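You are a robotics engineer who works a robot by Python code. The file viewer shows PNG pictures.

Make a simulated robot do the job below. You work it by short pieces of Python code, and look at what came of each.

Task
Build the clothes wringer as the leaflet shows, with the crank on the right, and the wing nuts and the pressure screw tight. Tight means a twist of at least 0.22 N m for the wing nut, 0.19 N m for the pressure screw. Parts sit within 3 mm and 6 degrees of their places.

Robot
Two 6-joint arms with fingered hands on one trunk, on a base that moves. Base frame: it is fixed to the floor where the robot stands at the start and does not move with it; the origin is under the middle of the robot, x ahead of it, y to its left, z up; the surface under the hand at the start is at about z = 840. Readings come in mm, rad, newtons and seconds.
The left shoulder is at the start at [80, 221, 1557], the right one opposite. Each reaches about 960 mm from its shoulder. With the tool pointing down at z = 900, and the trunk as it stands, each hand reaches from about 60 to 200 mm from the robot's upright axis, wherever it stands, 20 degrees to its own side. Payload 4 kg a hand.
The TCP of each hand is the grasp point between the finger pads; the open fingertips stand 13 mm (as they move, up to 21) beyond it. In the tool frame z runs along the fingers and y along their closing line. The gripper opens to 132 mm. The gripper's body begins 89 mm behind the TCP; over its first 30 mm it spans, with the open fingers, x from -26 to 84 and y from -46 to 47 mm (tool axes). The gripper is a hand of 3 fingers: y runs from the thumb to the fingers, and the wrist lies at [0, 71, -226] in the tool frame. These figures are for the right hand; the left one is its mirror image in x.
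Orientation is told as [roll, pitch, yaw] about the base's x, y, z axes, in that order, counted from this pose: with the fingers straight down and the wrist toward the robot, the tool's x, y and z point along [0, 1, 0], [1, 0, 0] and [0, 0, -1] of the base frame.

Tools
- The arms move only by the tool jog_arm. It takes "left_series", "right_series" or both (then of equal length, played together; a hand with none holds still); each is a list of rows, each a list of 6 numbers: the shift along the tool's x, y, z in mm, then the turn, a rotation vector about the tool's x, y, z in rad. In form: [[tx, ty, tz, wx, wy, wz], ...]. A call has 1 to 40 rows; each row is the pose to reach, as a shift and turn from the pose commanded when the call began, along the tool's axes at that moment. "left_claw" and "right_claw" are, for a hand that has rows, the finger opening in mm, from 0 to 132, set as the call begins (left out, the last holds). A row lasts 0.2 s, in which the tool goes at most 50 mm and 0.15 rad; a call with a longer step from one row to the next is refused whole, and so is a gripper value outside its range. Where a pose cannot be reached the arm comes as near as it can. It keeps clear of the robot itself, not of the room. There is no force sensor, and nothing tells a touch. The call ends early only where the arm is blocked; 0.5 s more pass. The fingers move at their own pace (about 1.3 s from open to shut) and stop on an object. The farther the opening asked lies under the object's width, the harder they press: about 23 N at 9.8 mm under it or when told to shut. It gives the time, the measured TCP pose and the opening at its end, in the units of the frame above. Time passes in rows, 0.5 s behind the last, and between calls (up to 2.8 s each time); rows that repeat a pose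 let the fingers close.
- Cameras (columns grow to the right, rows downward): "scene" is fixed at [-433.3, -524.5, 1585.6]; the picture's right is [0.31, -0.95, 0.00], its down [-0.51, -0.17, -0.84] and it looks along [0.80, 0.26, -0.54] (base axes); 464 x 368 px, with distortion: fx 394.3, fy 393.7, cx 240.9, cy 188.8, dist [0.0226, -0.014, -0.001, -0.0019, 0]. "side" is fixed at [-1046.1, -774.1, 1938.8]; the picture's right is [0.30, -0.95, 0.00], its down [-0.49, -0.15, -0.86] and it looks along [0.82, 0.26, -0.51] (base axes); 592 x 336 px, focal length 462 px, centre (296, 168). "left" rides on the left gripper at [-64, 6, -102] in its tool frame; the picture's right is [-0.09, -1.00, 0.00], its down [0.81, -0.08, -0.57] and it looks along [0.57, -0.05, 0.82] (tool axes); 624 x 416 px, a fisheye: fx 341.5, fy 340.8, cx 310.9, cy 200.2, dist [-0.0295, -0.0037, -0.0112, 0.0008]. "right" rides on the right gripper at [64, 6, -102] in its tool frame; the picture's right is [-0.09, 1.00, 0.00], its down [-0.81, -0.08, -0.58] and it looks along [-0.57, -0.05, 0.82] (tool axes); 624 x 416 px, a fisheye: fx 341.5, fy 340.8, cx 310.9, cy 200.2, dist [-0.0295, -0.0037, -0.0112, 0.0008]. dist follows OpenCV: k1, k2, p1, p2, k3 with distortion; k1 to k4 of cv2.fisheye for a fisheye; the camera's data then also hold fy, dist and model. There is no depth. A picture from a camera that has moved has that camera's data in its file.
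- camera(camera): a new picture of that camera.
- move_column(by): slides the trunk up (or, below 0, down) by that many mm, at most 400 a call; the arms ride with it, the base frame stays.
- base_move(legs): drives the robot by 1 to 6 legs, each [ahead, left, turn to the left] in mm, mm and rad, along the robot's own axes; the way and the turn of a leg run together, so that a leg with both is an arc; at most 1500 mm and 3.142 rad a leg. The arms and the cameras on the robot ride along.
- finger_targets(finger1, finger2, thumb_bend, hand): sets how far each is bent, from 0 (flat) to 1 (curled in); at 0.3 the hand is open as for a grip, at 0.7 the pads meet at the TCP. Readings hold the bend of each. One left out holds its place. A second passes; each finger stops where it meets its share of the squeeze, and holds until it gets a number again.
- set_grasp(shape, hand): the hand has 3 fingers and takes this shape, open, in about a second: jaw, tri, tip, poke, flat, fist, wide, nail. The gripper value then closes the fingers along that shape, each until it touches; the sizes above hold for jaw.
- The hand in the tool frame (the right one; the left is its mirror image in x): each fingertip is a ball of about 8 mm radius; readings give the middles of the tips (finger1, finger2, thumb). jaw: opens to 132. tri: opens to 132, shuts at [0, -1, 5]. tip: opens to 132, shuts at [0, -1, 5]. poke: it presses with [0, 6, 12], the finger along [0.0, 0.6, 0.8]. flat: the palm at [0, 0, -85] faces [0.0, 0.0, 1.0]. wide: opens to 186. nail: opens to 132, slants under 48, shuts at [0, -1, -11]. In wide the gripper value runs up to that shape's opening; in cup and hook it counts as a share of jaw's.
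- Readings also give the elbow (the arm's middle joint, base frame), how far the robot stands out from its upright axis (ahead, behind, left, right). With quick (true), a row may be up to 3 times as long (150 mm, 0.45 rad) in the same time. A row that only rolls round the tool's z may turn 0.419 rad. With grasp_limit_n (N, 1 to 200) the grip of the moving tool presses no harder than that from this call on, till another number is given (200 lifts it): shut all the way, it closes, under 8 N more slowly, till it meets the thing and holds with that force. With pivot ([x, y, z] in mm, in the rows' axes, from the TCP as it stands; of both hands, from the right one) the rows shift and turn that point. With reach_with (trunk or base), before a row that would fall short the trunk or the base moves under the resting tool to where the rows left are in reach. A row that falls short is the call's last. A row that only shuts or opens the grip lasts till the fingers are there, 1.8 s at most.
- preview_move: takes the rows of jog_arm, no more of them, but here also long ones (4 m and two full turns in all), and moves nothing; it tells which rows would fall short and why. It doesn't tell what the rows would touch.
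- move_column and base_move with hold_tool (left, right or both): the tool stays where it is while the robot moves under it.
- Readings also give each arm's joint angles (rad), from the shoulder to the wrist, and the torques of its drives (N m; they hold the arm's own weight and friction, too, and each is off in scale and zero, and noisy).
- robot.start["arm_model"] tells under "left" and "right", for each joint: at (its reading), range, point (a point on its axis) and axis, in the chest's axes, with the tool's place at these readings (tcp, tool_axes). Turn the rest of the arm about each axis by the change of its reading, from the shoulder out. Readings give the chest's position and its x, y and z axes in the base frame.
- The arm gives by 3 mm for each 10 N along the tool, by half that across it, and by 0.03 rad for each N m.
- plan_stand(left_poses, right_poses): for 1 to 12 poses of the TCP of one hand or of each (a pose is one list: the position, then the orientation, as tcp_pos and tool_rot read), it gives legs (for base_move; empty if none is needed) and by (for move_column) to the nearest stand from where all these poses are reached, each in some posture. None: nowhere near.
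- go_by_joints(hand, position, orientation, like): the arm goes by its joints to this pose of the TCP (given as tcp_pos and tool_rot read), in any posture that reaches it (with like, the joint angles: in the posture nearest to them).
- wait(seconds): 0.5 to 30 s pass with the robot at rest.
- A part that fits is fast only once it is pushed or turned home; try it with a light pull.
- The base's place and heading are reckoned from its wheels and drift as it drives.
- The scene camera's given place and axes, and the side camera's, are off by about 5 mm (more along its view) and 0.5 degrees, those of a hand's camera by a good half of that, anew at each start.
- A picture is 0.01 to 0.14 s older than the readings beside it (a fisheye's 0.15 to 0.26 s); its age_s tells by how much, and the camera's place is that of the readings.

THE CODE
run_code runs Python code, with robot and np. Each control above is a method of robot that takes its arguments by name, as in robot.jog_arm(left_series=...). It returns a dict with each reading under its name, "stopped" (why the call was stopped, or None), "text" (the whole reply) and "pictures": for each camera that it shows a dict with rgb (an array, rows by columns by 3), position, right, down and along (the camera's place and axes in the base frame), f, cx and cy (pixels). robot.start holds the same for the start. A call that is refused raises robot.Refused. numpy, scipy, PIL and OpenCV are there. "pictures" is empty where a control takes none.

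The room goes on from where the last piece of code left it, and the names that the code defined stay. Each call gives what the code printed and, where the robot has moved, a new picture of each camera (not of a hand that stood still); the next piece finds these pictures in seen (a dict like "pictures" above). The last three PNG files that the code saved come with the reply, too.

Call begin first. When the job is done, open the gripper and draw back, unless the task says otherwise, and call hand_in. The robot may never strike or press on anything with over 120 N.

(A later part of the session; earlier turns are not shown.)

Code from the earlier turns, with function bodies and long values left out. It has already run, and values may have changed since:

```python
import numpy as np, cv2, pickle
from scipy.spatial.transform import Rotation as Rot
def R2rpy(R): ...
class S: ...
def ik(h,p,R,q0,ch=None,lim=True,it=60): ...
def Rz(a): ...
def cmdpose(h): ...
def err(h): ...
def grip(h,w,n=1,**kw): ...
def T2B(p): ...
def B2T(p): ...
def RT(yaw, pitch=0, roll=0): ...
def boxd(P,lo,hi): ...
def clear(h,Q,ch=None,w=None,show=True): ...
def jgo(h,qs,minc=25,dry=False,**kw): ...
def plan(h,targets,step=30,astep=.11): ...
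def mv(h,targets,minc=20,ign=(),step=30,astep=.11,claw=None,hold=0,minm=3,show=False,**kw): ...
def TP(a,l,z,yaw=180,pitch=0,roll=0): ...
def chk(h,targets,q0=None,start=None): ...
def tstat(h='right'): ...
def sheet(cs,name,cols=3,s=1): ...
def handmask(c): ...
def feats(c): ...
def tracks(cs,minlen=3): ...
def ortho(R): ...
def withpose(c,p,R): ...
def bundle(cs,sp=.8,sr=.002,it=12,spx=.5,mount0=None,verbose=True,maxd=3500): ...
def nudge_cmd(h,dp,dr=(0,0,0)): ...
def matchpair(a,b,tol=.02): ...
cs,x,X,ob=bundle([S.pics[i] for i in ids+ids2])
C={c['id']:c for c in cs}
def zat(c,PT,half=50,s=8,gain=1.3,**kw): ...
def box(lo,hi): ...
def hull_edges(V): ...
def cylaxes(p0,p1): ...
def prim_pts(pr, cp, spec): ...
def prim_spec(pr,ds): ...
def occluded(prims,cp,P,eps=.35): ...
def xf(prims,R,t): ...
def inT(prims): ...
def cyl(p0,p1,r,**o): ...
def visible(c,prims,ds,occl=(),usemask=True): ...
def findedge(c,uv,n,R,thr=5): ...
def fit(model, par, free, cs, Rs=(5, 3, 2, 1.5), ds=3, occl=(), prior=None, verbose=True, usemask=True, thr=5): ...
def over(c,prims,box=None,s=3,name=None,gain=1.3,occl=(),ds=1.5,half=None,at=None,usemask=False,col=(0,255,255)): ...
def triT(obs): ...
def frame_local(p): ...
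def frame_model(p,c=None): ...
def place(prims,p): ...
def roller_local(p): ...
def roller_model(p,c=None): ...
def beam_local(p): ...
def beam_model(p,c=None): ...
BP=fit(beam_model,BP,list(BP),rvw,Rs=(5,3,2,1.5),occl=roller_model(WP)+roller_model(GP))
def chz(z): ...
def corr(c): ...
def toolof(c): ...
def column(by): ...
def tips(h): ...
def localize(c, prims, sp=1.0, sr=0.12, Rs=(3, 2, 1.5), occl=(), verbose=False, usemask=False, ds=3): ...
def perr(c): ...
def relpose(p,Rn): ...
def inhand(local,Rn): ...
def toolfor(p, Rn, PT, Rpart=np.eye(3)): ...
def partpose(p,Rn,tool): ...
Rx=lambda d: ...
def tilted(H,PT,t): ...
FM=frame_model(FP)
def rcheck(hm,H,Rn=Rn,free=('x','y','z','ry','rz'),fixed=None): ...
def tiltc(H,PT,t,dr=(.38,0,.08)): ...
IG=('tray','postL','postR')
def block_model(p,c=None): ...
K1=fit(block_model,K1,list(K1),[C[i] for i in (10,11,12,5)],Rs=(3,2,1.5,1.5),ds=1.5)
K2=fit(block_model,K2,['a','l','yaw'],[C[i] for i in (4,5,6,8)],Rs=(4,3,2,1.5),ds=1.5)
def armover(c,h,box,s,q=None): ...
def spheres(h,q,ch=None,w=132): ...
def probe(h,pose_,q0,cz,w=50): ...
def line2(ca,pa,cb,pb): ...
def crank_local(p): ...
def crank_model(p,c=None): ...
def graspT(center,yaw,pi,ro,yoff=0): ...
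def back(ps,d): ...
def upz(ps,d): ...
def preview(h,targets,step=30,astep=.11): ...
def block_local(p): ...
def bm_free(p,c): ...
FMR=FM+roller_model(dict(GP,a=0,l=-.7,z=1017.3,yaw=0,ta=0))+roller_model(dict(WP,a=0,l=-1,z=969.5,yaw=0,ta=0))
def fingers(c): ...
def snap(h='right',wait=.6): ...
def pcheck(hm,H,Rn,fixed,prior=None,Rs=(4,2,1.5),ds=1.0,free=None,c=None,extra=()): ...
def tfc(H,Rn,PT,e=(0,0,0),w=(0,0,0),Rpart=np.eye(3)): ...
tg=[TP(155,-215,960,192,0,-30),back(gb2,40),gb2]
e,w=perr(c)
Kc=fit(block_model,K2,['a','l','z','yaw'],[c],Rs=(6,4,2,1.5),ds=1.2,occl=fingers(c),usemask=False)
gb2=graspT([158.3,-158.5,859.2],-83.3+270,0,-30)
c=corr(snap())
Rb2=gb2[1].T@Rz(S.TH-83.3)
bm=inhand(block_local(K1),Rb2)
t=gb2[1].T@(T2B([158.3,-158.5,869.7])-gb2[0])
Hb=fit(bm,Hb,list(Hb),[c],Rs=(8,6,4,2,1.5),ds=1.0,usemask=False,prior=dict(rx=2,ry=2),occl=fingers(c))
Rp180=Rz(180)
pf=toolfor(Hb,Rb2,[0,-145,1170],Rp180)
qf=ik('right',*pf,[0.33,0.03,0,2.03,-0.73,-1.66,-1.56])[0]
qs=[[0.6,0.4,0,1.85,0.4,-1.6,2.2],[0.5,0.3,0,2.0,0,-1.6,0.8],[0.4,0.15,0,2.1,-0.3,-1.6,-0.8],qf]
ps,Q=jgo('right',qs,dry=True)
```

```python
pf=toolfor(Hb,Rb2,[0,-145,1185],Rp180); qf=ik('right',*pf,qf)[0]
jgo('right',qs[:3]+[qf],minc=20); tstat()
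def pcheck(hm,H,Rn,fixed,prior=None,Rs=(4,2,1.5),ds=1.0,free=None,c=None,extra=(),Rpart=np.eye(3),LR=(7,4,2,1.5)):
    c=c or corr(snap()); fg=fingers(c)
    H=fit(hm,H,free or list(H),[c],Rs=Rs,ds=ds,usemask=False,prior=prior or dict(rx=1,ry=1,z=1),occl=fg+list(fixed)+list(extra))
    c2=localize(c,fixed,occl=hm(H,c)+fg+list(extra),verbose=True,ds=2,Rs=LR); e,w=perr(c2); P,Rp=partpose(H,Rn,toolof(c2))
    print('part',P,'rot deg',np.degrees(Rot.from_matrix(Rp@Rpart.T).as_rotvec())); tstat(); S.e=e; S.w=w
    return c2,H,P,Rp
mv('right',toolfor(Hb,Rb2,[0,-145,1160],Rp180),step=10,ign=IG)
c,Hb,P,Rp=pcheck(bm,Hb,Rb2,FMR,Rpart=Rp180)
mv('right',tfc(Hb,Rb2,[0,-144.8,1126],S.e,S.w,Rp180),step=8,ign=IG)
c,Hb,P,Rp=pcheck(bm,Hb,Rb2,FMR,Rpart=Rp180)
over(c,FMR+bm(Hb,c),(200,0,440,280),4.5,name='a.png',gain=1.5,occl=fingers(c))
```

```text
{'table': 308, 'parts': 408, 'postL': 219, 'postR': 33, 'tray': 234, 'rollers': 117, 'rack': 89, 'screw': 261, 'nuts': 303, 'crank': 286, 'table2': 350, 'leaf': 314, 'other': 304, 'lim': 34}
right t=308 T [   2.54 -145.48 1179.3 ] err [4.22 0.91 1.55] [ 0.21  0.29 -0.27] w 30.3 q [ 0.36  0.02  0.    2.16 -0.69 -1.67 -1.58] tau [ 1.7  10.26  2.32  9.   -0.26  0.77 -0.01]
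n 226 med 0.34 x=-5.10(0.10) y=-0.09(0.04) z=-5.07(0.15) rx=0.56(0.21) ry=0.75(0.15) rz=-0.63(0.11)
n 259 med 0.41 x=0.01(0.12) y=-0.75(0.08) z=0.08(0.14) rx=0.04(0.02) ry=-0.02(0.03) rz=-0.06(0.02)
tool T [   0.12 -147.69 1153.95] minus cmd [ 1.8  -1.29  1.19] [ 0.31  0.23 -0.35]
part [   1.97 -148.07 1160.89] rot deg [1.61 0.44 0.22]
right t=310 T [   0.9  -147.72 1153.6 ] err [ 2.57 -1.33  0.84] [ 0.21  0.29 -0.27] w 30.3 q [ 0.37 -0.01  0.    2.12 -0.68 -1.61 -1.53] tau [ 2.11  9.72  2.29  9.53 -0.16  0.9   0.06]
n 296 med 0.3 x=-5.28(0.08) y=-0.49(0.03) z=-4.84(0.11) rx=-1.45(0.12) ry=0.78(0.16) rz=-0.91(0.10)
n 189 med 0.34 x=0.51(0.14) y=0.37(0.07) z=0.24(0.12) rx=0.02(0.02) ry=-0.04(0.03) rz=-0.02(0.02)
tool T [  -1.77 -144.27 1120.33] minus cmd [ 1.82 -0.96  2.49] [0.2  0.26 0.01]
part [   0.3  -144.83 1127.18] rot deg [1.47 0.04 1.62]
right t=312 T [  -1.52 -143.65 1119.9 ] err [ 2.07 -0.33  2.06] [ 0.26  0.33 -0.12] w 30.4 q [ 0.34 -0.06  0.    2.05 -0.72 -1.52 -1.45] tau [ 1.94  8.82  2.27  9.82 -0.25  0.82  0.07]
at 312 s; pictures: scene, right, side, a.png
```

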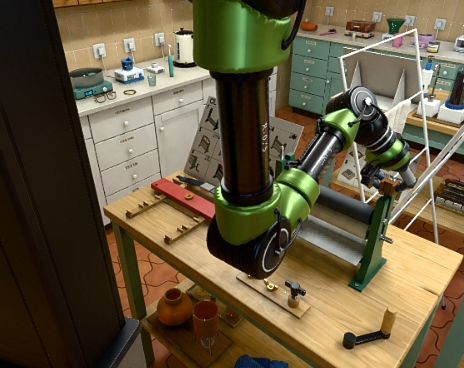

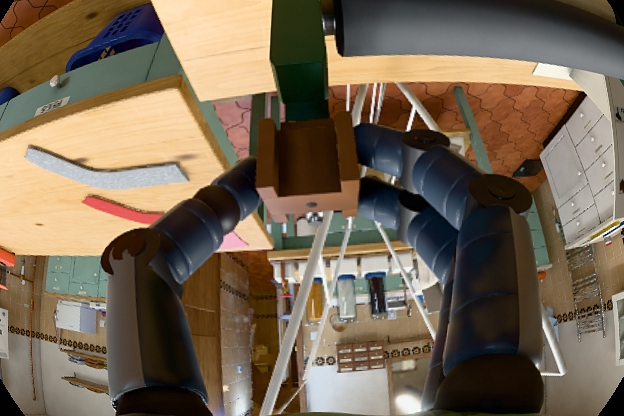

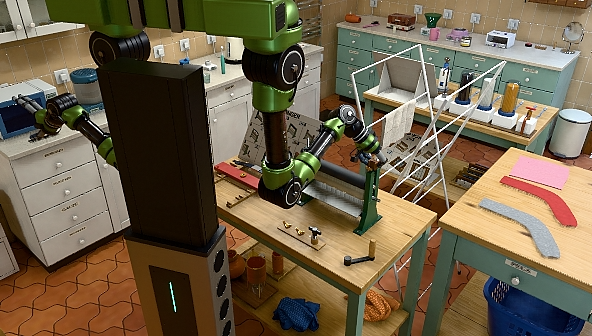

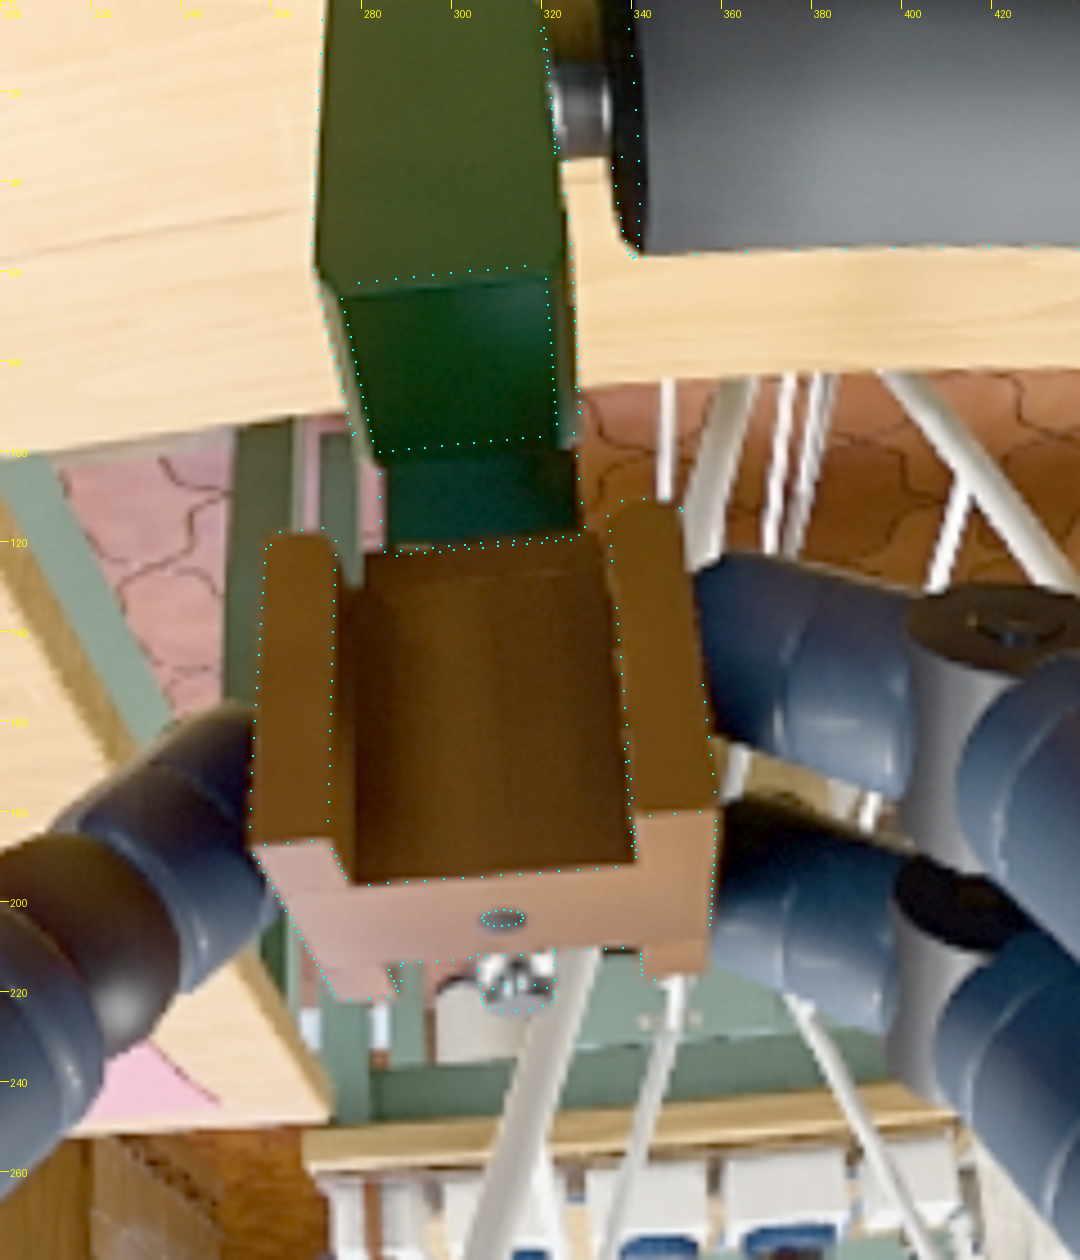

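```python
e0,w0=S.e.copy(),S.w.copy()
mv('right',tfc(Hb,Rb2,[0,-144.8,1123],e0,w0,Rp180),step=3,astep=.02,ign=IG)
c,Hb,P,Rp=pcheck(bm,Hb,Rb2,FMR,Rpart=Rp180)
rot=np.degrees(Rot.from_matrix(Rp@Rp180.T).as_rotvec())
if np.abs(rot).max()<1.3 and abs(P[0])<1.2 and abs(P[1]+144.8)<1.2:
    e0,w0=(e0+S.e)/2,(w0+S.w)/2
    mv('right',tfc(Hb,Rb2,[0,-144.8,1103],e0,w0,Rp180),step=2,ign=IG+('rollers',)); c,H2,P,Rp=pcheck(bm,Hb,Rb2,FMR,Rpart=Rp180)
    over(c,FMR+bm(H2,c),(200,40,440,300),4.5,name='a.png',gain=1.5,occl=fingers(c))
```

```text
n 287 med 0.29 x=-4.90(0.08) y=0.75(0.03) z=-5.21(0.11) rx=0.96(0.15) ry=0.07(0.14) rz=-0.86(0.10)
n 250 med 0.33 x=0.58(0.14) y=0.86(0.07) z=0.34(0.11) rx=0.07(0.02) ry=-0.05(0.03) rz=0.01(0.02)
tool T [  -2.38 -143.89 1115.82] minus cmd [ 1.49 -0.49  2.18] [ 0.15 -0.18  0.1 ]
part [  -0.87 -143.08 1122.81] rot deg [-2.11 -1.13 -1.17]
right t=313 T [  -3.37 -143.14 1115.5 ] err [0.5  0.26 1.85] [ 0.06 -0.06  0.07] w 30.5 q [ 0.32 -0.06  0.    2.04 -0.77 -1.53 -1.41] tau [ 2.02  8.36  2.35  9.83 -0.24  0.82  0.03]
at 313 s; pictures: scene, right, side
```

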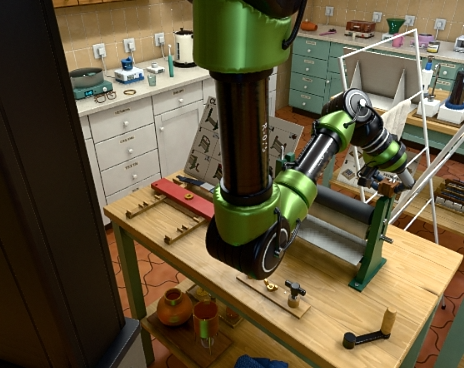

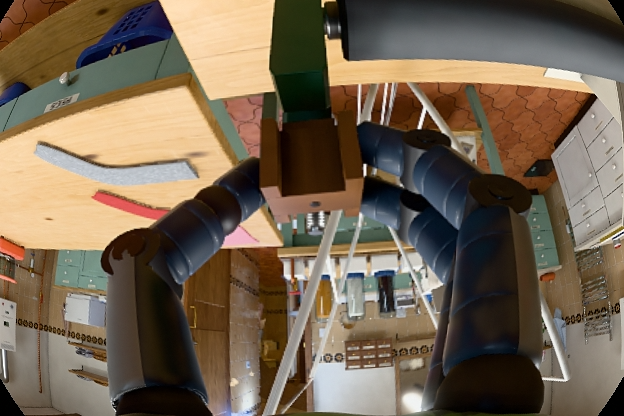

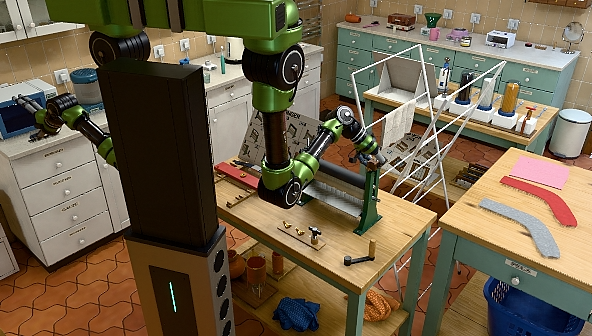

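```python
Hs=[]
for i in range(6):
    c=corr(snap(wait=.5)); H=fit(bm,Hb,list(Hb),[c],Rs=(5,3,2,1.5),ds=1,usemask=False,prior=dict(rx=2,ry=2,z=1),occl=fingers(c)+FMR); Hs.append(H); print('   ',S.r['right_fingertips'],S.r['right_width'])
```

```text
n 285 med 0.3 x=-4.91(0.07) y=0.76(0.03) z=-5.19(0.11) rx=1.17(0.15) ry=0.11(0.14) rz=-0.83(0.10)
    [[11.8, 22.6, 5.1], [-12.5, 22.3, 5.2], [0.2, -21.4, 3.2]] 30.5
n 287 med 0.29 x=-4.88(0.08) y=0.77(0.03) z=-5.23(0.11) rx=1.03(0.15) ry=0.05(0.14) rz=-0.92(0.10)
    [[11.8, 22.6, 5.1], [-12.5, 22.3, 5.2], [0.2, -21.4, 3.2]] 30.5
n 283 med 0.29 x=-4.93(0.07) y=0.77(0.03) z=-5.18(0.11) rx=1.10(0.16) ry=0.11(0.14) rz=-0.90(0.10)
    [[11.8, 22.6, 5.1], [-12.5, 22.3, 5.2], [0.2, -21.4, 3.2]] 30.5
n 285 med 0.31 x=-4.88(0.07) y=0.78(0.03) z=-5.24(0.11) rx=1.00(0.15) ry=0.08(0.14) rz=-0.93(0.10)
    [[11.8, 22.6, 5.1], [-12.5, 22.3, 5.2], [0.2, -21.4, 3.2]] 30.5
n 287 med 0.3 x=-4.87(0.07) y=0.79(0.03) z=-5.23(0.11) rx=1.04(0.15) ry=0.06(0.14) rz=-0.98(0.10)
    [[11.8, 22.6, 5.1], [-12.5, 22.3, 5.2], [0.2, -21.4, 3.2]] 30.5
n 286 med 0.28 x=-4.90(0.07) y=0.76(0.03) z=-5.21(0.11) rx=1.05(0.15) ry=0.04(0.14) rz=-0.91(0.10)
    [[11.8, 22.6, 5.1], [-12.5, 22.3, 5.2], [0.2, -21.4, 3.2]] 30.5
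at 316 s; pictures: scene, side
```

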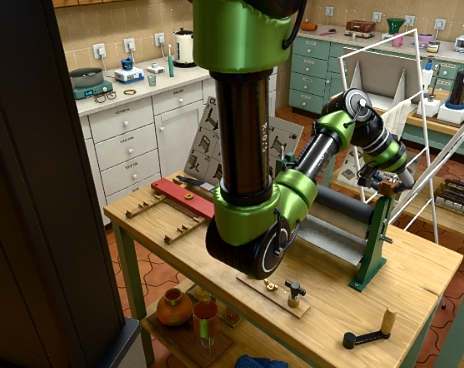

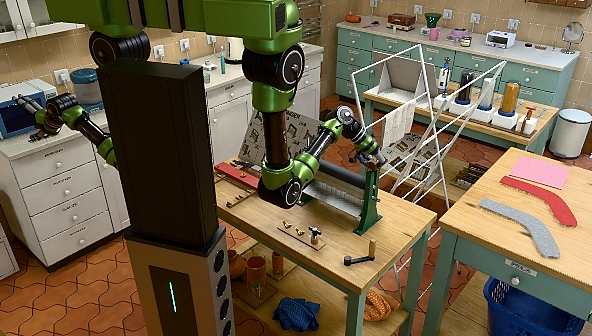

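```python
Hb=dict(x=-5.0,y=.5,z=-5.15,rx=.6,ry=.3,rz=-.85); e0=[1.6,-.7,2.2]; w0=[.18,.05,.05]
mv('right',tfc(Hb,Rb2,[0,-144.8,1122],e0,w0,Rp180),step=3,astep=.02,ign=IG)
c,H2,P,Rp=pcheck(bm,Hb,Rb2,FMR,Rpart=Rp180)
rot=np.degrees(Rot.from_matrix(Rp@Rp180.T).as_rotvec())
if np.abs(rot).max()<2 and abs(P[0])<1.5 and abs(P[1]+144.8)<1.3:
    mv('right',tfc(Hb,Rb2,[0,-144.8,1103],e0,w0,Rp180),step=2,ign=IG+('rollers',)); c,H2,P,Rp=pcheck(bm,Hb,Rb2,FMR,Rpart=Rp180)
    over(c,FMR+bm(H2,c),(200,40,440,300),4.5,name='a.png',gain=1.5,occl=fingers(c))
```

```text
n 285 med 0.3 x=-4.97(0.08) y=0.76(0.03) z=-5.09(0.11) rx=1.11(0.15) ry=0.07(0.14) rz=-0.89(0.10)
n 196 med 0.4 x=0.19(0.14) y=1.65(0.07) z=-0.01(0.12) rx=0.05(0.02) ry=-0.02(0.03) rz=0.02(0.02)
tool T [  -1.76 -145.31 1115.39] minus cmd [ 1.57 -0.83  2.57] [ 0.19  0.02 -0.11]
part [  -0.03 -144.67 1122.31] rot deg [-0.46 -0.25 -0.38]
right t=318 T [  -1.37 -145.76 1114.8 ] err [ 1.95 -1.29  1.98] [ 0.15  0.04 -0.01] w 30.5 q [ 0.34 -0.05  0.    2.04 -0.72 -1.53 -1.44] tau [ 2.36  8.09  2.53  9.84 -0.12  0.73 -0.01]
n 253 med 0.28 x=-5.16(0.08) y=0.38(0.03) z=-4.99(0.12) rx=0.27(0.16) ry=-1.07(0.15) rz=-0.96(0.10)
n 247 med 0.43 x=0.40(0.12) y=0.84(0.06) z=0.70(0.10) rx=0.05(0.02) ry=-0.03(0.03) rz=-0.02(0.02)
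tool T [  -1.48 -145.62 1096.61] minus cmd [ 1.84 -1.14  2.79] [ 0.21  0.07 -0.12]
part [   0.47 -145.38 1103.53] rot deg [ 0.25 -1.35  0.08]
right t=321 T [  -1.85 -145.64 1096.3 ] err [ 1.47 -1.17  2.48] [ 0.15  0.04 -0.01] w 30.6 q [ 0.34 -0.07  0.    2.   -0.72 -1.49 -1.4 ] tau [ 2.13  6.65  2.35  9.64 -0.33  0.16 -0.22]
at 321 s; pictures: scene, right, side, a.png
```

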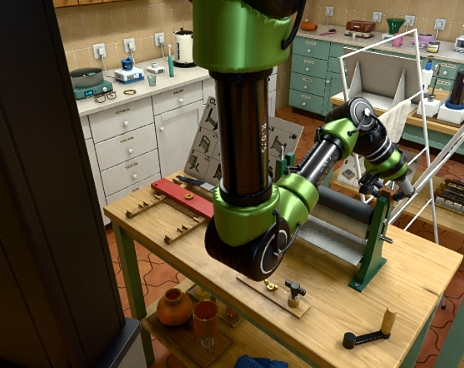

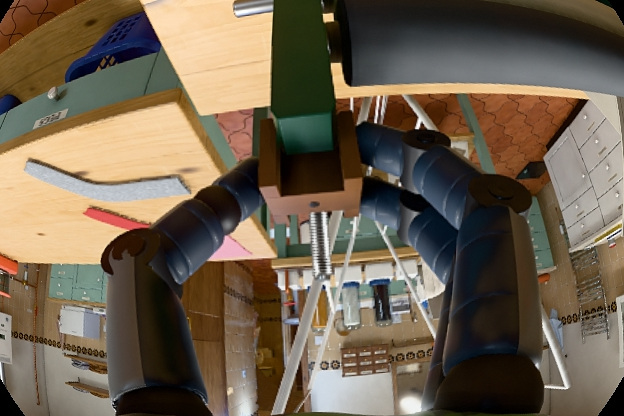

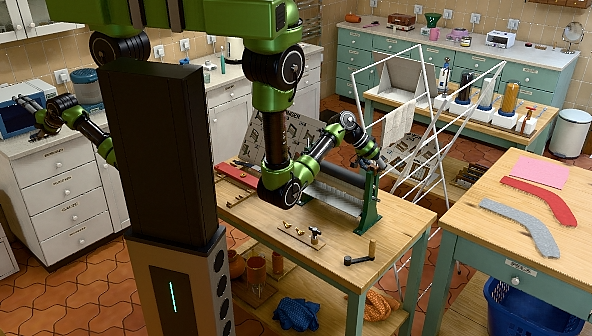

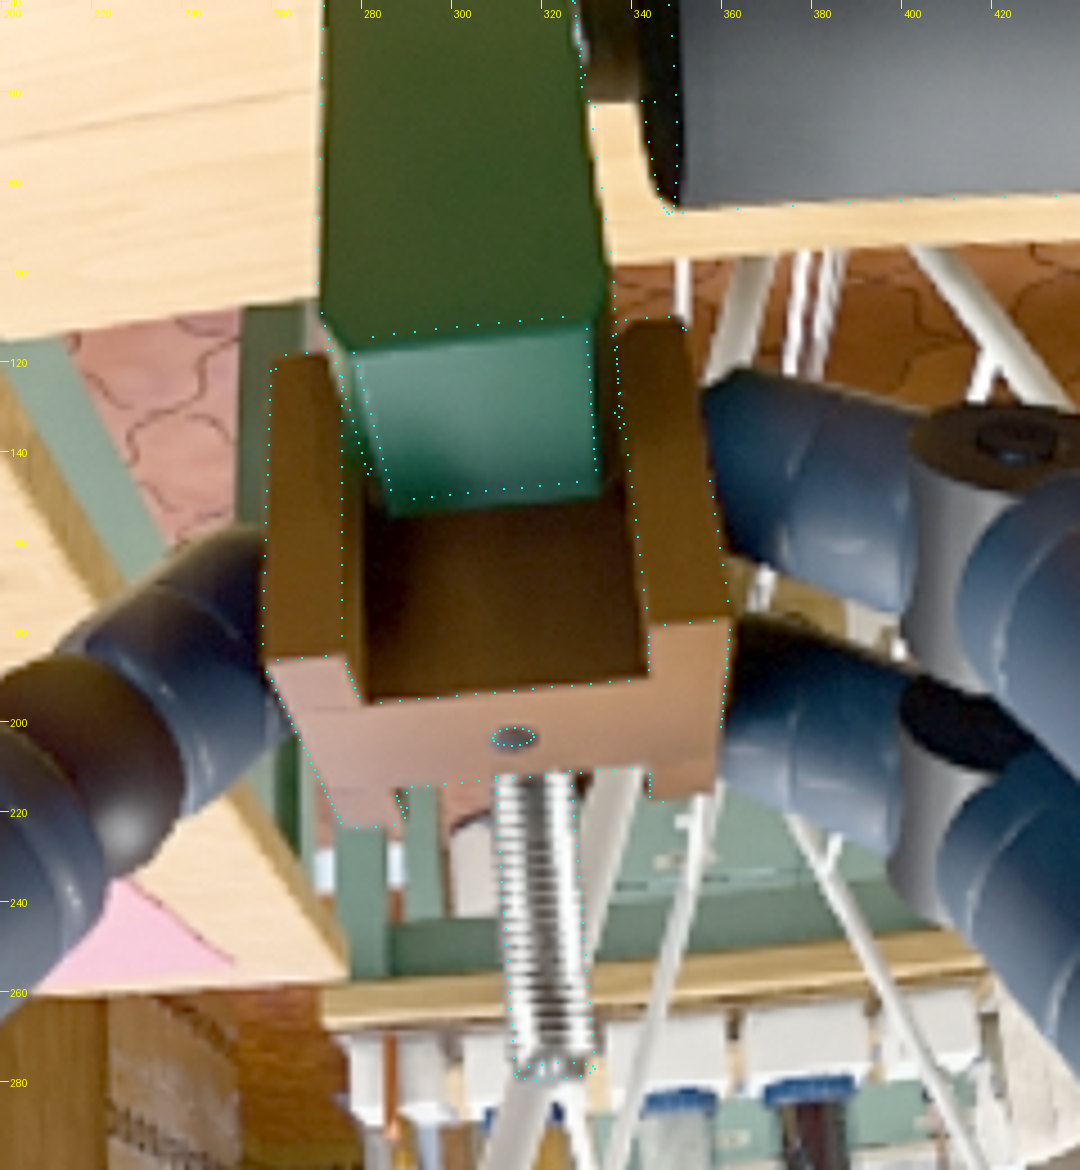

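```python
e0=[1.7,-.9,2.5]
mv('right',tfc(Hb,Rb2,[-.2,-144.8,1066],e0,w0,Rp180),step=3,ign=IG+('rollers',)); c,H2,P,Rp=pcheck(bm,H2,Rb2,FMR,Rpart=Rp180); print(tips('right'))
grip('right',48,2)
p,R=cmdpose('right')
mv('right',[(p+[0,0,40],R),(p+[0,0,105],R)],step=10,ign=IG+('rollers',))
nudge_cmd('right',e0,w0)
mv('right',TP(-15,-185,1170,140,0,-5),step=15,ign=IG)
c=corr(snap()); fg=fingers(c); c=localize(c,FMR,occl=fg,Rs=(6,4,2,1.5),verbose=True); perr(c)
KR=fit(block_model,dict(K1,a=0,l=-145,z=1055.5,yaw=0),['a','l','z'],[c],Rs=(4,2,1.5),ds=1,occl=FMR+fg,usemask=False)
over(c,FMR+block_model(KR),s=7,at=T2B([0,-145,1060]),half=75,name='a.png',gain=1.5,occl=fg)
```

```text
n 108 med 0.25 x=-5.22(0.10) y=0.14(0.05) z=-5.38(0.16) rx=0.07(0.25) ry=0.08(0.32) rz=-0.76(0.21)
n 385 med 0.43 x=0.88(0.09) y=0.22(0.05) z=-0.39(0.06) rx=0.01(0.02) ry=-0.02(0.02) rz=-0.01(0.02)
tool T [  -1.74 -145.33 1059.36] minus cmd [ 1.88 -1.06  2.84] [ 0.23 -0.22 -0.11]
part [   0.02 -145.34 1066.65] rot deg [ 0.56 -0.49  0.04]
right t=324 T [  -1.21 -145.37 1059.7 ] err [ 2.41 -1.09  3.18] [ 0.26 -0.08  0.1 ] w 30.4 q [ 0.34 -0.09  0.    1.91 -0.73 -1.41 -1.33] tau [ 1.97  4.88  2.53  8.2   0.11 -0.59 -0.56]
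[[  -9.05 -124.45 1050.75]
 [  10.51 -123.1  1063.3 ]
 [   0.53 -169.12 1056.44]]
width 49.6 bend [0.54, 0.56, 0.55]
n 372 med 0.32 x=-0.58(0.12) y=0.64(0.13) z=0.01(0.17) rx=0.04(0.02) ry=0.03(0.02) rz=0.02(0.03)
tool T [ -15.26 -186.65 1170.7 ] minus cmd [-0.26 -1.65  0.7 ] [-0.14 -0.17 -0.29]
n 227 med 0.19 a=0.16(0.17) l=-144.53(0.21) z=1053.79(0.54)
at 331 s; pictures: scene, right, side, a.png
```

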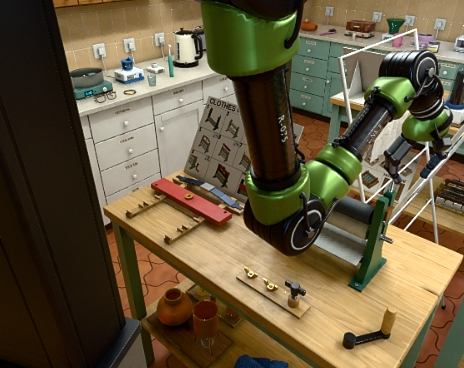

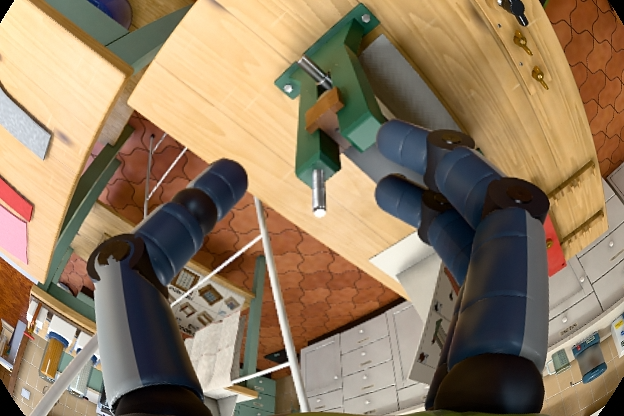

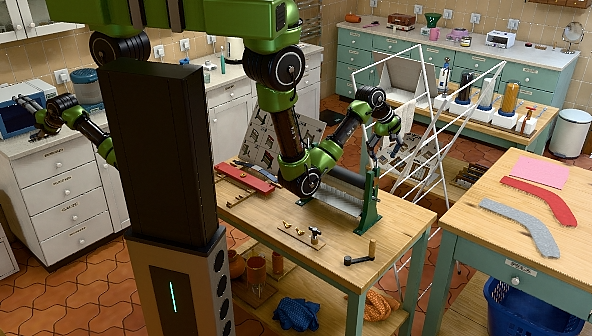

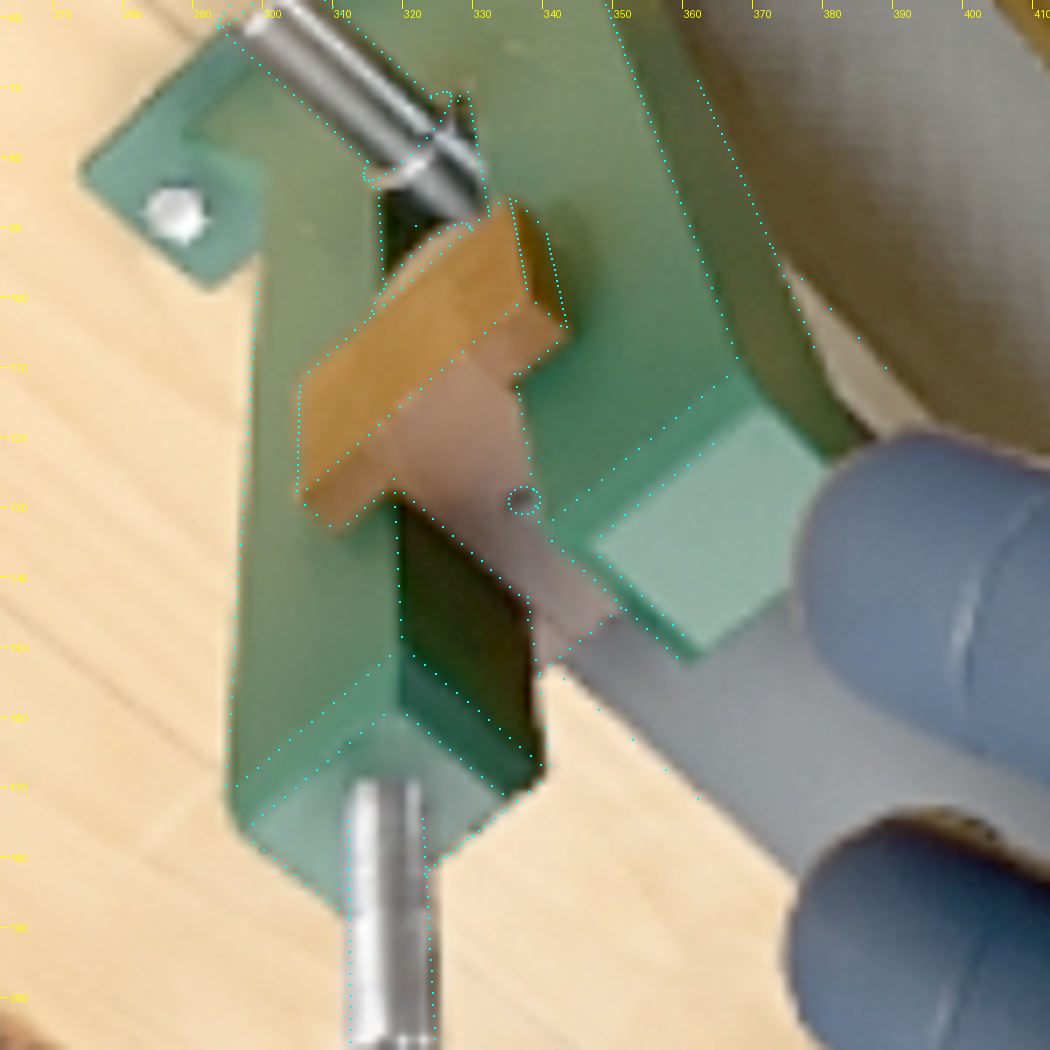

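```python
FMR=FMR+block_model(dict(K1,a=0,l=145,z=1055,yaw=0))+block_model(dict(K1,a=0,l=-145,z=1055,yaw=0))
sheet([zat(C[16],[-33,320,860],50,6.3),zat(C[18],[-33,320,860],50,6.3),zat(C[19],[-33,320,860],50,6.3),zat(C[17],[-33,445,875],50,6.3),zat(C[18],[-33,445,875],50,6.3),zat(C[19],[-33,445,875],50,6.3),zat(C[17],[-33,570,860],50,6.3),zat(C[18],[-33,570,860],50,6.3),zat(C[16],[-33,570,860],50,6.3)],'a.png',3)
```

```text
at 331 s; pictures: a.png
```

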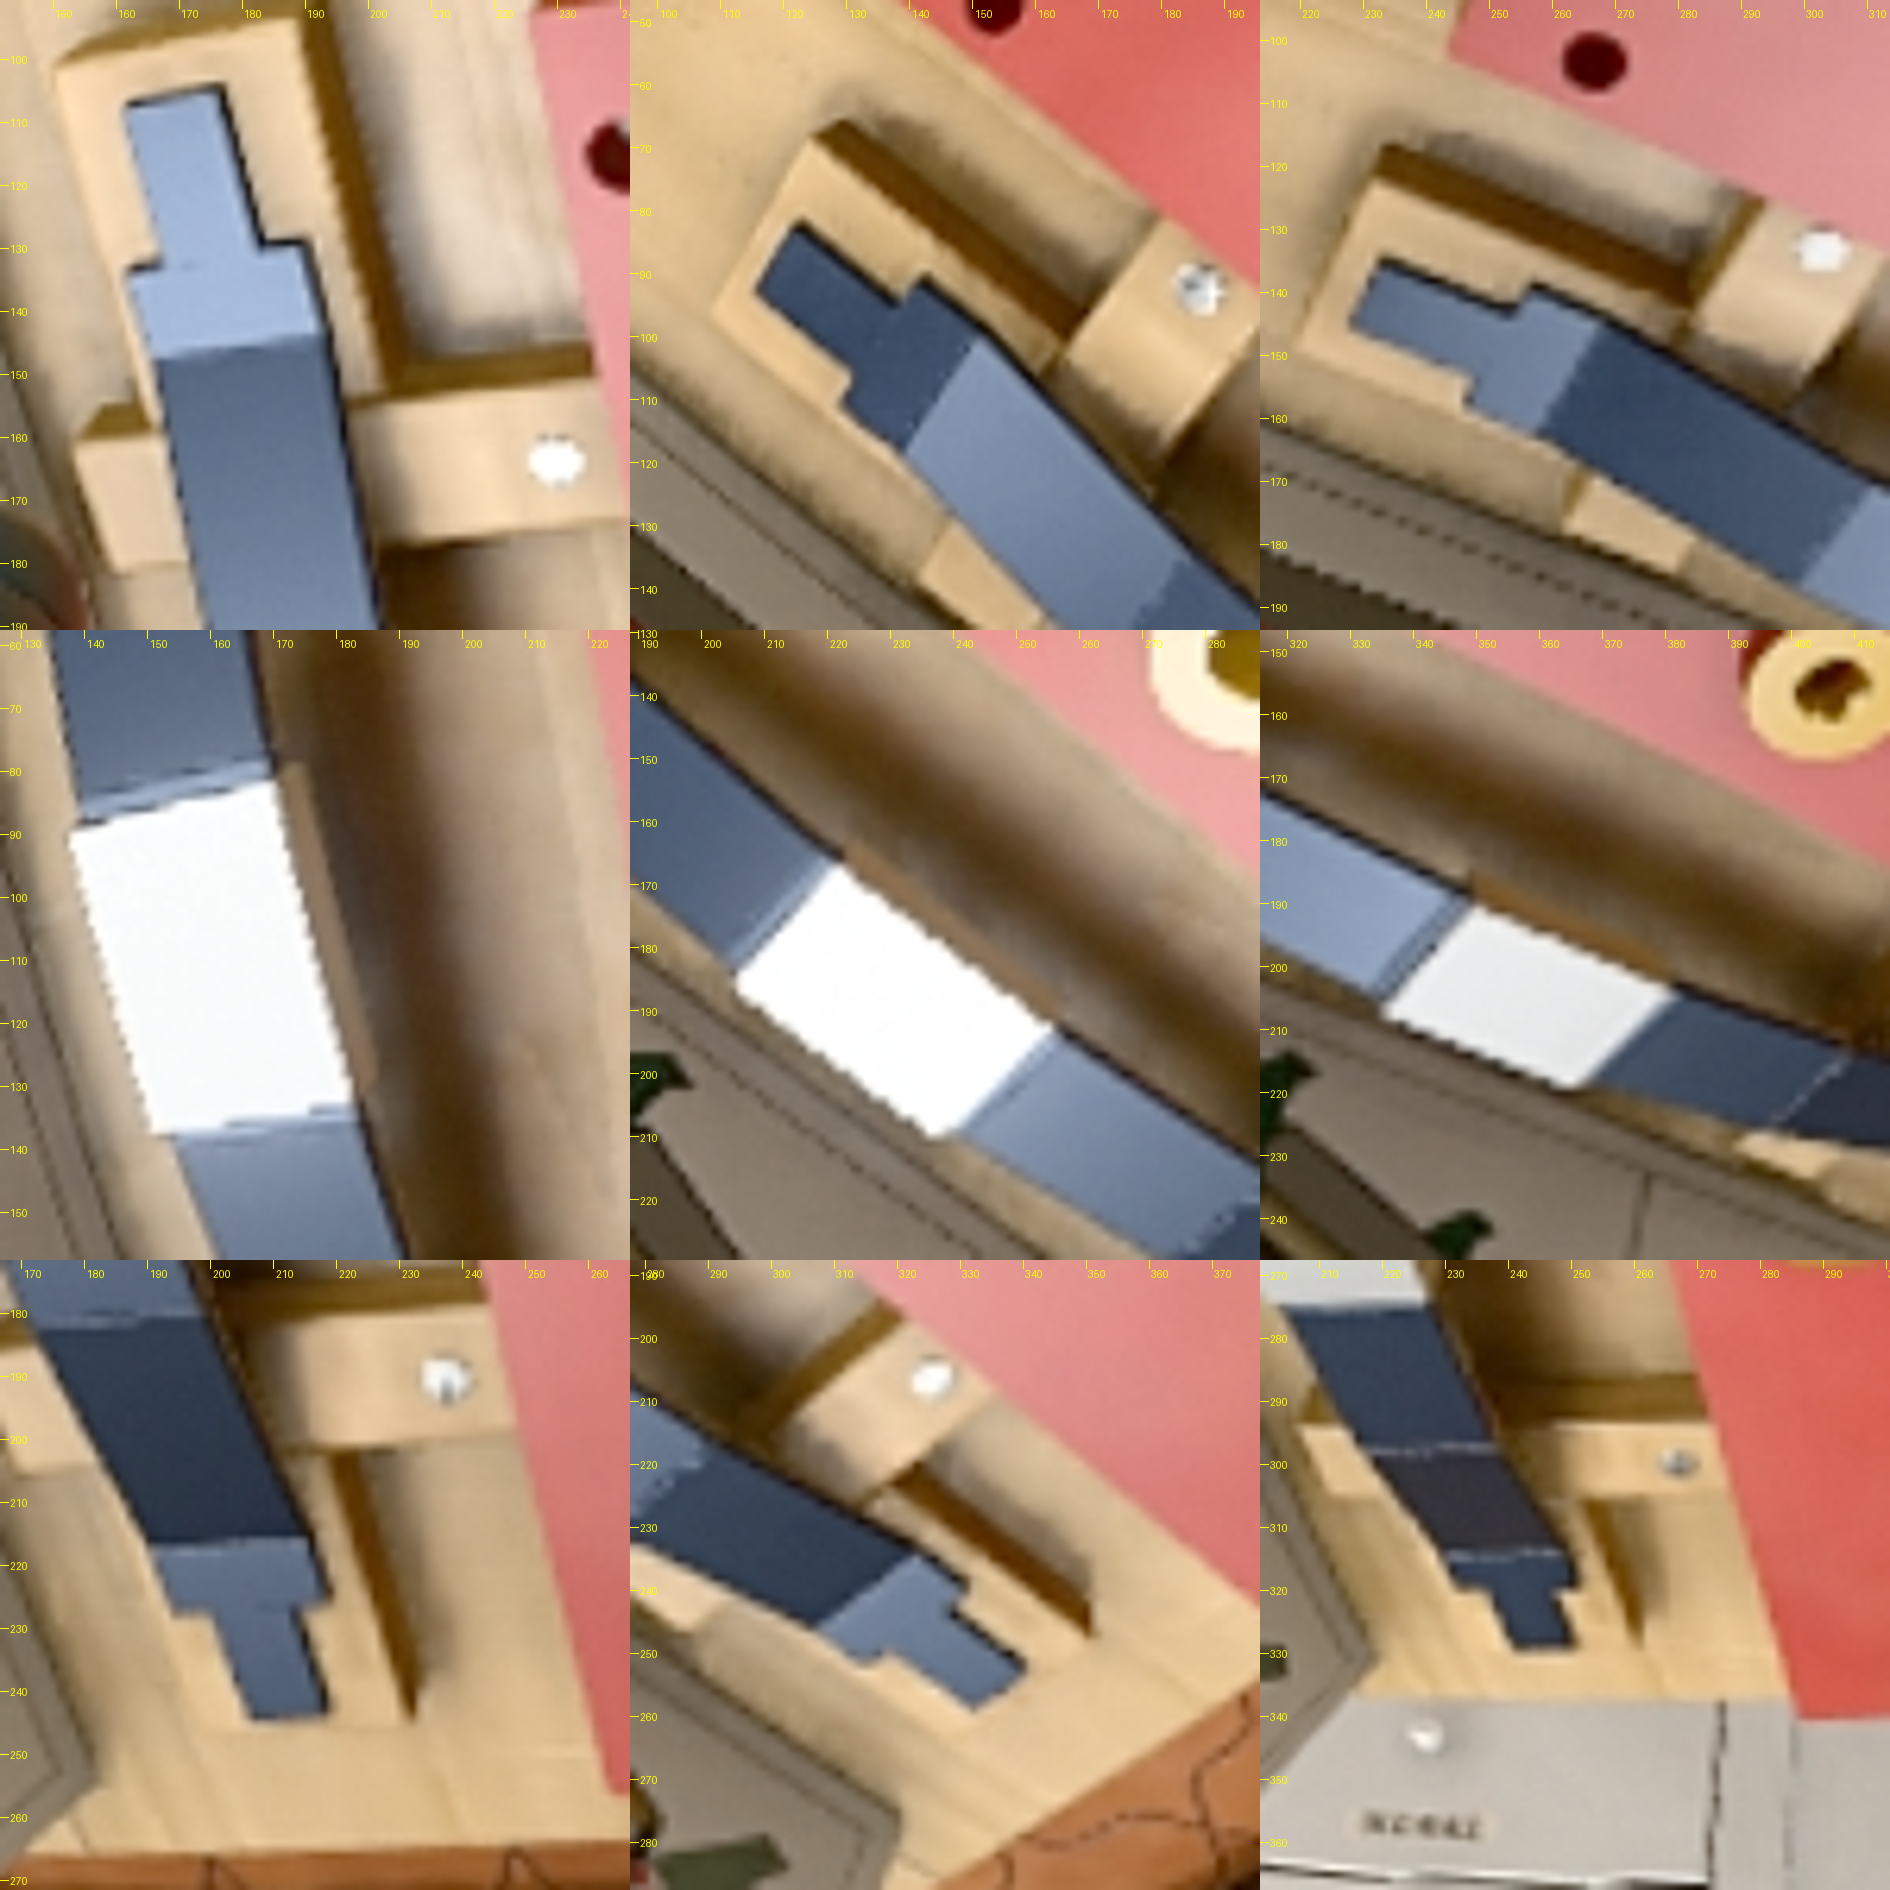

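```python
print('tongue R'); triT([(16,(161.3,107.3)),(18,(115.3,92.5)),(19,(227.5,145.3))]); triT([(16,(176,105)),(18,(122.7,83)),(19,(232.7,135.7))])
print('shoulder R'); triT([(16,(161.5,133.7)),(18,(129,110)),(19,(245.3,157))]); triT([(16,(189,129.7)),(18,(142,91.3)),(19,(256.5,140.3))])
print('bend'); triT([(16,(166,147.7)),(18,(139,118.7)),(19,(258,162.5))]); triT([(16,(192.3,143.3)),(18,(150.7,100.5)),(19,(267.3,144.5))])
print('clip'); triT([(17,(137.5,89.7)),(18,(205.3,186)),(19,(335,208))]); triT([(17,(170,81.7)),(18,(222,166.5)),(19,(349.7,190))]); triT([(17,(150.7,137.5)),(18,(237,210.5)),(19,(366,219.5))]); triT([(17,(182.5,133)),(18,(256,192.7)),(19,(381.5,204))])
print('mid L'); triT([(17,(171,182.5)),(16,(215.5,298))]); triT([(17,(199,180)),(16,(238,297))])
print('tongue L'); triT([(17,(206,244.5)),(18,(332,259)),(16,(241,329.7))]); triT([(17,(218.7,244)),(18,(340.3,252)),(16,(251,329.5))])
```

```text
tongue R
[-10.94 286.87 855.84] [[-0.1, 0.1], [-0.1, 0.1], [0.1, -0.2]]
[-23.78 287.88 853.6 ] [[-0.4, 0.1], [-0.4, 0.0], [0.5, -0.4]]
shoulder R
[ -4.33 310.53 855.26] [[0.4, -0.7], [-0.2, 0.2], [0.4, 0.4]]
[-30.9  311.74 855.03] [[-0.0, 0.2], [-0.4, 0.4], [0.2, -0.5]]
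bend
[ -3.93 325.31 855.02] [[0.0, 0.0], [0.0, 0.0], [-0.0, 0.0]]
[-29.79 324.84 854.21] [[-0.6, -0.2], [0.2, -0.7], [0.4, 0.4]]
clip
[ -3.49 423.03 877.05] [[-0.1, 0.3], [-0.6, 0.1], [0.3, -0.4]]
[-32.87 422.91 875.15] [[0.2, 0.1], [-0.3, 0.2], [0.0, -0.1]]
[ -4.52 464.92 878.74] [[0.4, 0.2], [0.2, -0.2], [-0.4, 0.3]]
[-33.88 465.89 877.22] [[0.7, -0.1], [-0.2, 0.5], [-0.2, -0.0]]
mid L
[ -3.38 514.94 868.95] [[-0.4, 0.1], [0.3, -0.1]]
[-30.42 517.02 866.02] [[-0.2, 0.1], [0.2, -0.1]]
tongue L
[-11.16 600.93 857.56] [[0.3, 0.0], [-0.1, 0.0], [-0.1, 0.0]]
[-26.   599.97 857.76] [[0.2, -0.6], [0.0, 0.6], [0.0, -0.0]]
at 331 s; pictures: none, as the robot has not moved
```

```python
def spring_local(p):
    # origin: middle of the clip's top
    pr=[('poly',box([-p['cw'],-p['cl'],-p['ct']],[p['cw'],p['cl'],0]))]
    t=p['t']; w=p['w']
    for s in (1,-1):
        prof=[(p['cl'],-p['z0']),(p['y1'],-p['z1']),(p['y2'],-p['z2']),(p['y3'],-p['z2'])]
        for k,((ya,za),(yb,zb)) in enumerate(zip(prof,prof[1:])):
            V=np.array([[x,s*y,z-d] for x in (-w,w) for y,z in ((ya,za),(yb,zb)) for d in (t,0)])
            pr.append(('poly',V,{'edges':[(0,2),(1,3),(4,6),(5,7)]+([(3,7)] if k<2 else [])}))
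        V=np.vstack([box([-p['tw'],s*p['y3'],-p['z2']-t],[p['tw'],s*p['y4'],-p['z2']]),[[-w,s*p['y3'],-p['z2']],[w,s*p['y3'],-p['z2']]]])
        pr.append(('poly',V,{'edges':[(0,2),(1,3),(4,6),(5,7),(3,7),(1,8),(5,9)],'hollow':True}))
    return pr
def spring_model(p,c=None): return inT(place(spring_local(p),p))
SP=dict(a=-17.8,l=444.2,z=877,yaw=0,cw=14.6,cl=21,ct=8,t=3,w=13,z0=2,y1=72,z1=9.5,y2=119,z2=21.5,y3=133,y4=157,tw=7)
sv=[C[i] for i in (1,2,16,17,18,19)]
SP=fit(spring_model,SP,list(SP),sv,Rs=(3,2,1.5,1.5),ds=2.5,occl=FM+beam_model(BP),prior=dict(t=.3))
sheet([over(C[18],spring_model(SP),(100,60,360,280),3.6),over(C[17],spring_model(SP),(60,30,320,250),3.6)],'a.png',2)
Xt=B2T(X); u=(Xt-S.leaf[0])@S.leaf[3]; sel=(np.abs(u)<25)&(Xt[:,1]>215)&(Xt[:,1]<610)&(Xt[:,2]>865)&(Xt[:,2]<1090); P=Xt[sel]
for k in range(3):
    A=np.c_[P[:,1]-444,P[:,2]-840,np.ones(len(P))]; co=np.linalg.lstsq(A,P[:,0],rcond=None)[0]; r=A@co-P[:,0]; P=P[np.abs(r)<2.5*r.std()]
print('leaflet a = ',co,len(P),r.std())
n=np.array([-1,co[0],co[1]]); n/=np.linalg.norm(n); rtt=np.array([-co[0],-1,0]); rtt/=np.linalg.norm(rtt); S.leaf=(np.array([co[2]+co[1]*130+co[0]*(-32),412,970]),rtt,np.cross(n,rtt),n); print(S.leaf)
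S.obs['parts']=([-275,275,839],[-2,615,879])
for cz in (1330,1300):
    for ro in (0,-6): probe('right',TP(-17.8,444.2,876.5,180,0,ro),[-.55,.8,0,.6,-.6,-1.4,-2.2],cz,w=40)
```

```text
n 3545 med 0.26 a=-17.73(0.04) l=444.69(0.05) z=875.85(0.09) yaw=0.00(0.01) cw=15.10(0.04) cl=21.90(0.05) ct=-0.00(0.10) t=0.30(0.06) w=13.84(0.02) z0=1.52(0.12) y1=70.30(0.08) z1=6.31(0.10) y2=120.36(0.09) z2=20.29(0.09) y3=134.85(0.15) y4=158.51(0.12) tw=8.17(0.05)
leaflet a =  [ 0.01  0.58 26.15] 418 1.2181814785718859
(array([100.88, 412.  , 970.  ]), array([-0.01, -1.  ,  0.  ]), array([ 0.5 , -0.01,  0.87]), array([-0.87,  0.01,  0.5 ]))
[-17.8 444.2 876.5] 1330 [-0.56  0.91  0.    0.69 -0.6  -1.22 -2.08]  {'table': 23, 'parts': -16, 'leaf': 8}
[-17.8 444.2 876.5] 1330 [-0.54  0.81  0.    0.87 -0.53 -1.21 -2.09]  {'table': 22, 'parts': -17, 'leaf': 8}
[-17.8 444.2 876.5] 1300 [-0.56  0.9   0.    0.79 -0.58 -1.3  -2.13]  {'table': 23, 'parts': -16, 'leaf': 8}
[-17.8 444.2 876.5] 1300 [-0.54  0.82  0.    0.94 -0.52 -1.28 -2.13]  {'table': 22, 'parts': -17, 'leaf': 8}
at 331 s; pictures: a.png
```

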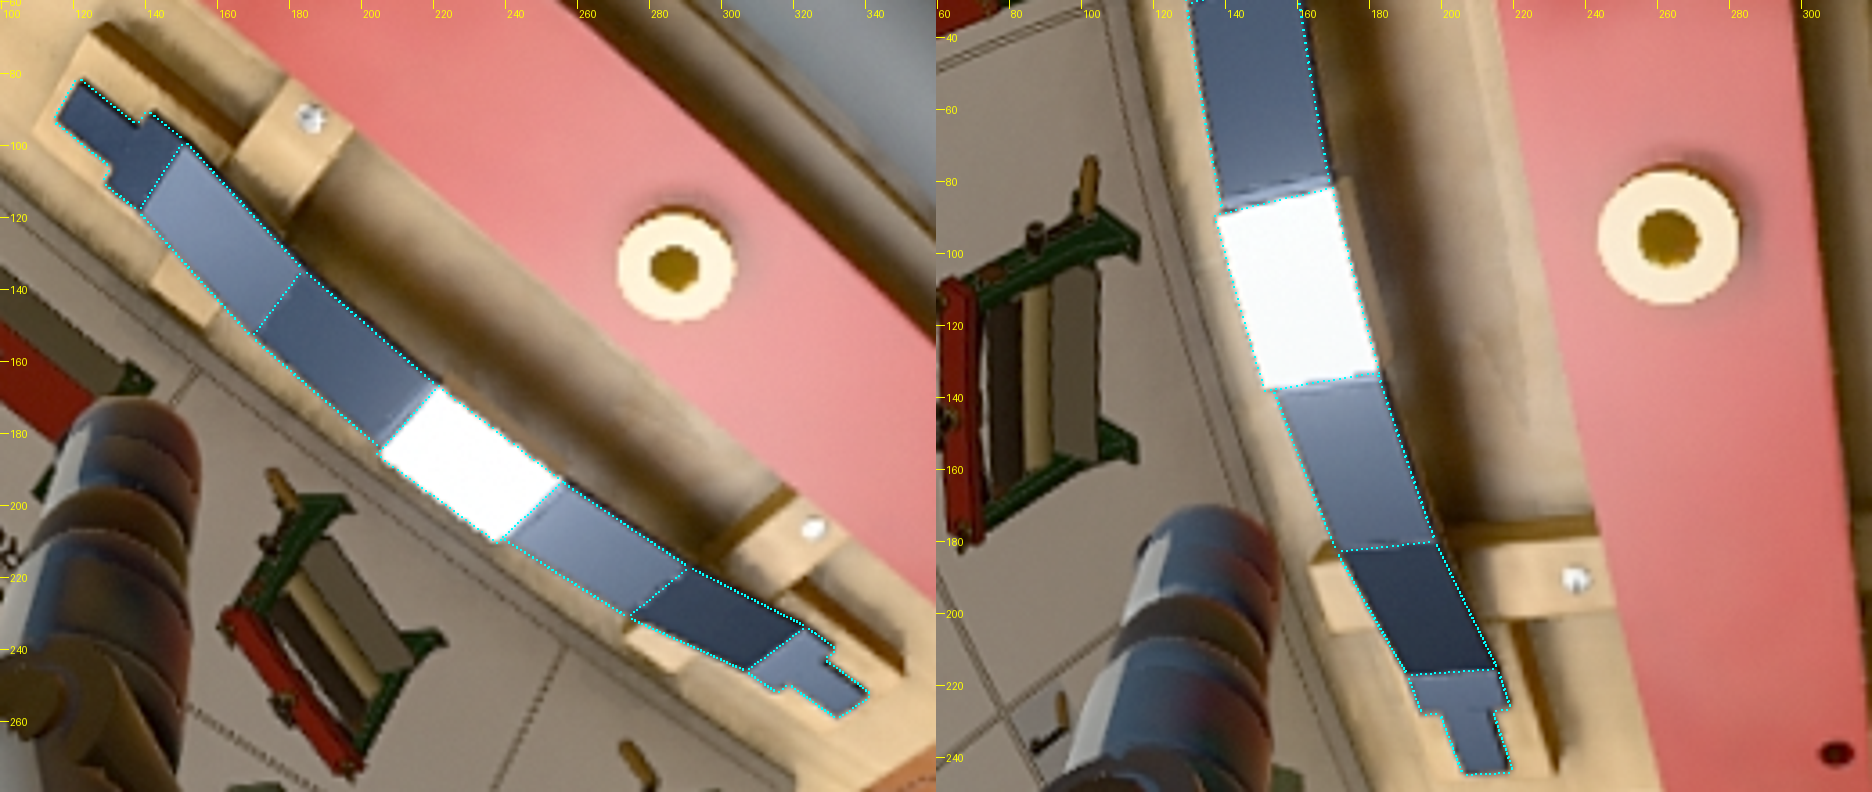

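```python
cand=[i for i,c in S.pics.items() if i>19 and i<40 and B2T(c['position'])[1]>250]; print(cand,[B2T(S.pics[i]['position']).round().tolist() for i in cand])
ex=[localize(corr(S.pics[i]),beam_model(BP)) for i in cand[:2]]
SP.update(ct=8,t=3,tw=7.5,y3=134,y4=157.5,z=876.3,cw=15,w=13.5)
SP=fit(spring_model,SP,[k for k in SP if k not in('t','ct')],sv,Rs=(1.5,1.2,1),ds=2.5,occl=FM+beam_model(BP))
sheet([over(c,spring_model(SP),s=9,at=T2B([-18,445,872]),half=45,gain=1.6) for c in ex]+[over(C[18],spring_model(SP),s=9,at=T2B([-18,310,855]),half=45,gain=1.3),over(C[17],spring_model(SP),s=9,at=T2B([-18,580,855]),half=45,gain=1.3)],'a.png',2)
```

```text
[20, 21, 22, 23, 24, 33, 34, 35, 36] [[-345.0, 379.0, 1005.0], [-321.0, 381.0, 970.0], [-309.0, 376.0, 957.0], [-316.0, 377.0, 987.0], [-264.0, 275.0, 1246.0], [-231.0, 382.0, 989.0], [-224.0, 381.0, 970.0], [-227.0, 381.0, 1005.0], [-252.0, 277.0, 1245.0]]
n 2837 med 0.28 a=-17.75(0.04) l=444.83(0.06) z=875.71(0.10) yaw=-0.06(0.01) cw=15.18(0.05) cl=21.98(0.07) w=13.84(0.02) z0=1.75(0.14) y1=70.32(0.10) z1=6.39(0.11) y2=119.58(0.11) z2=19.37(0.10) y3=134.01(0.17) y4=157.72(0.13) tw=7.58(0.05)
at 331 s; pictures: a.png
```

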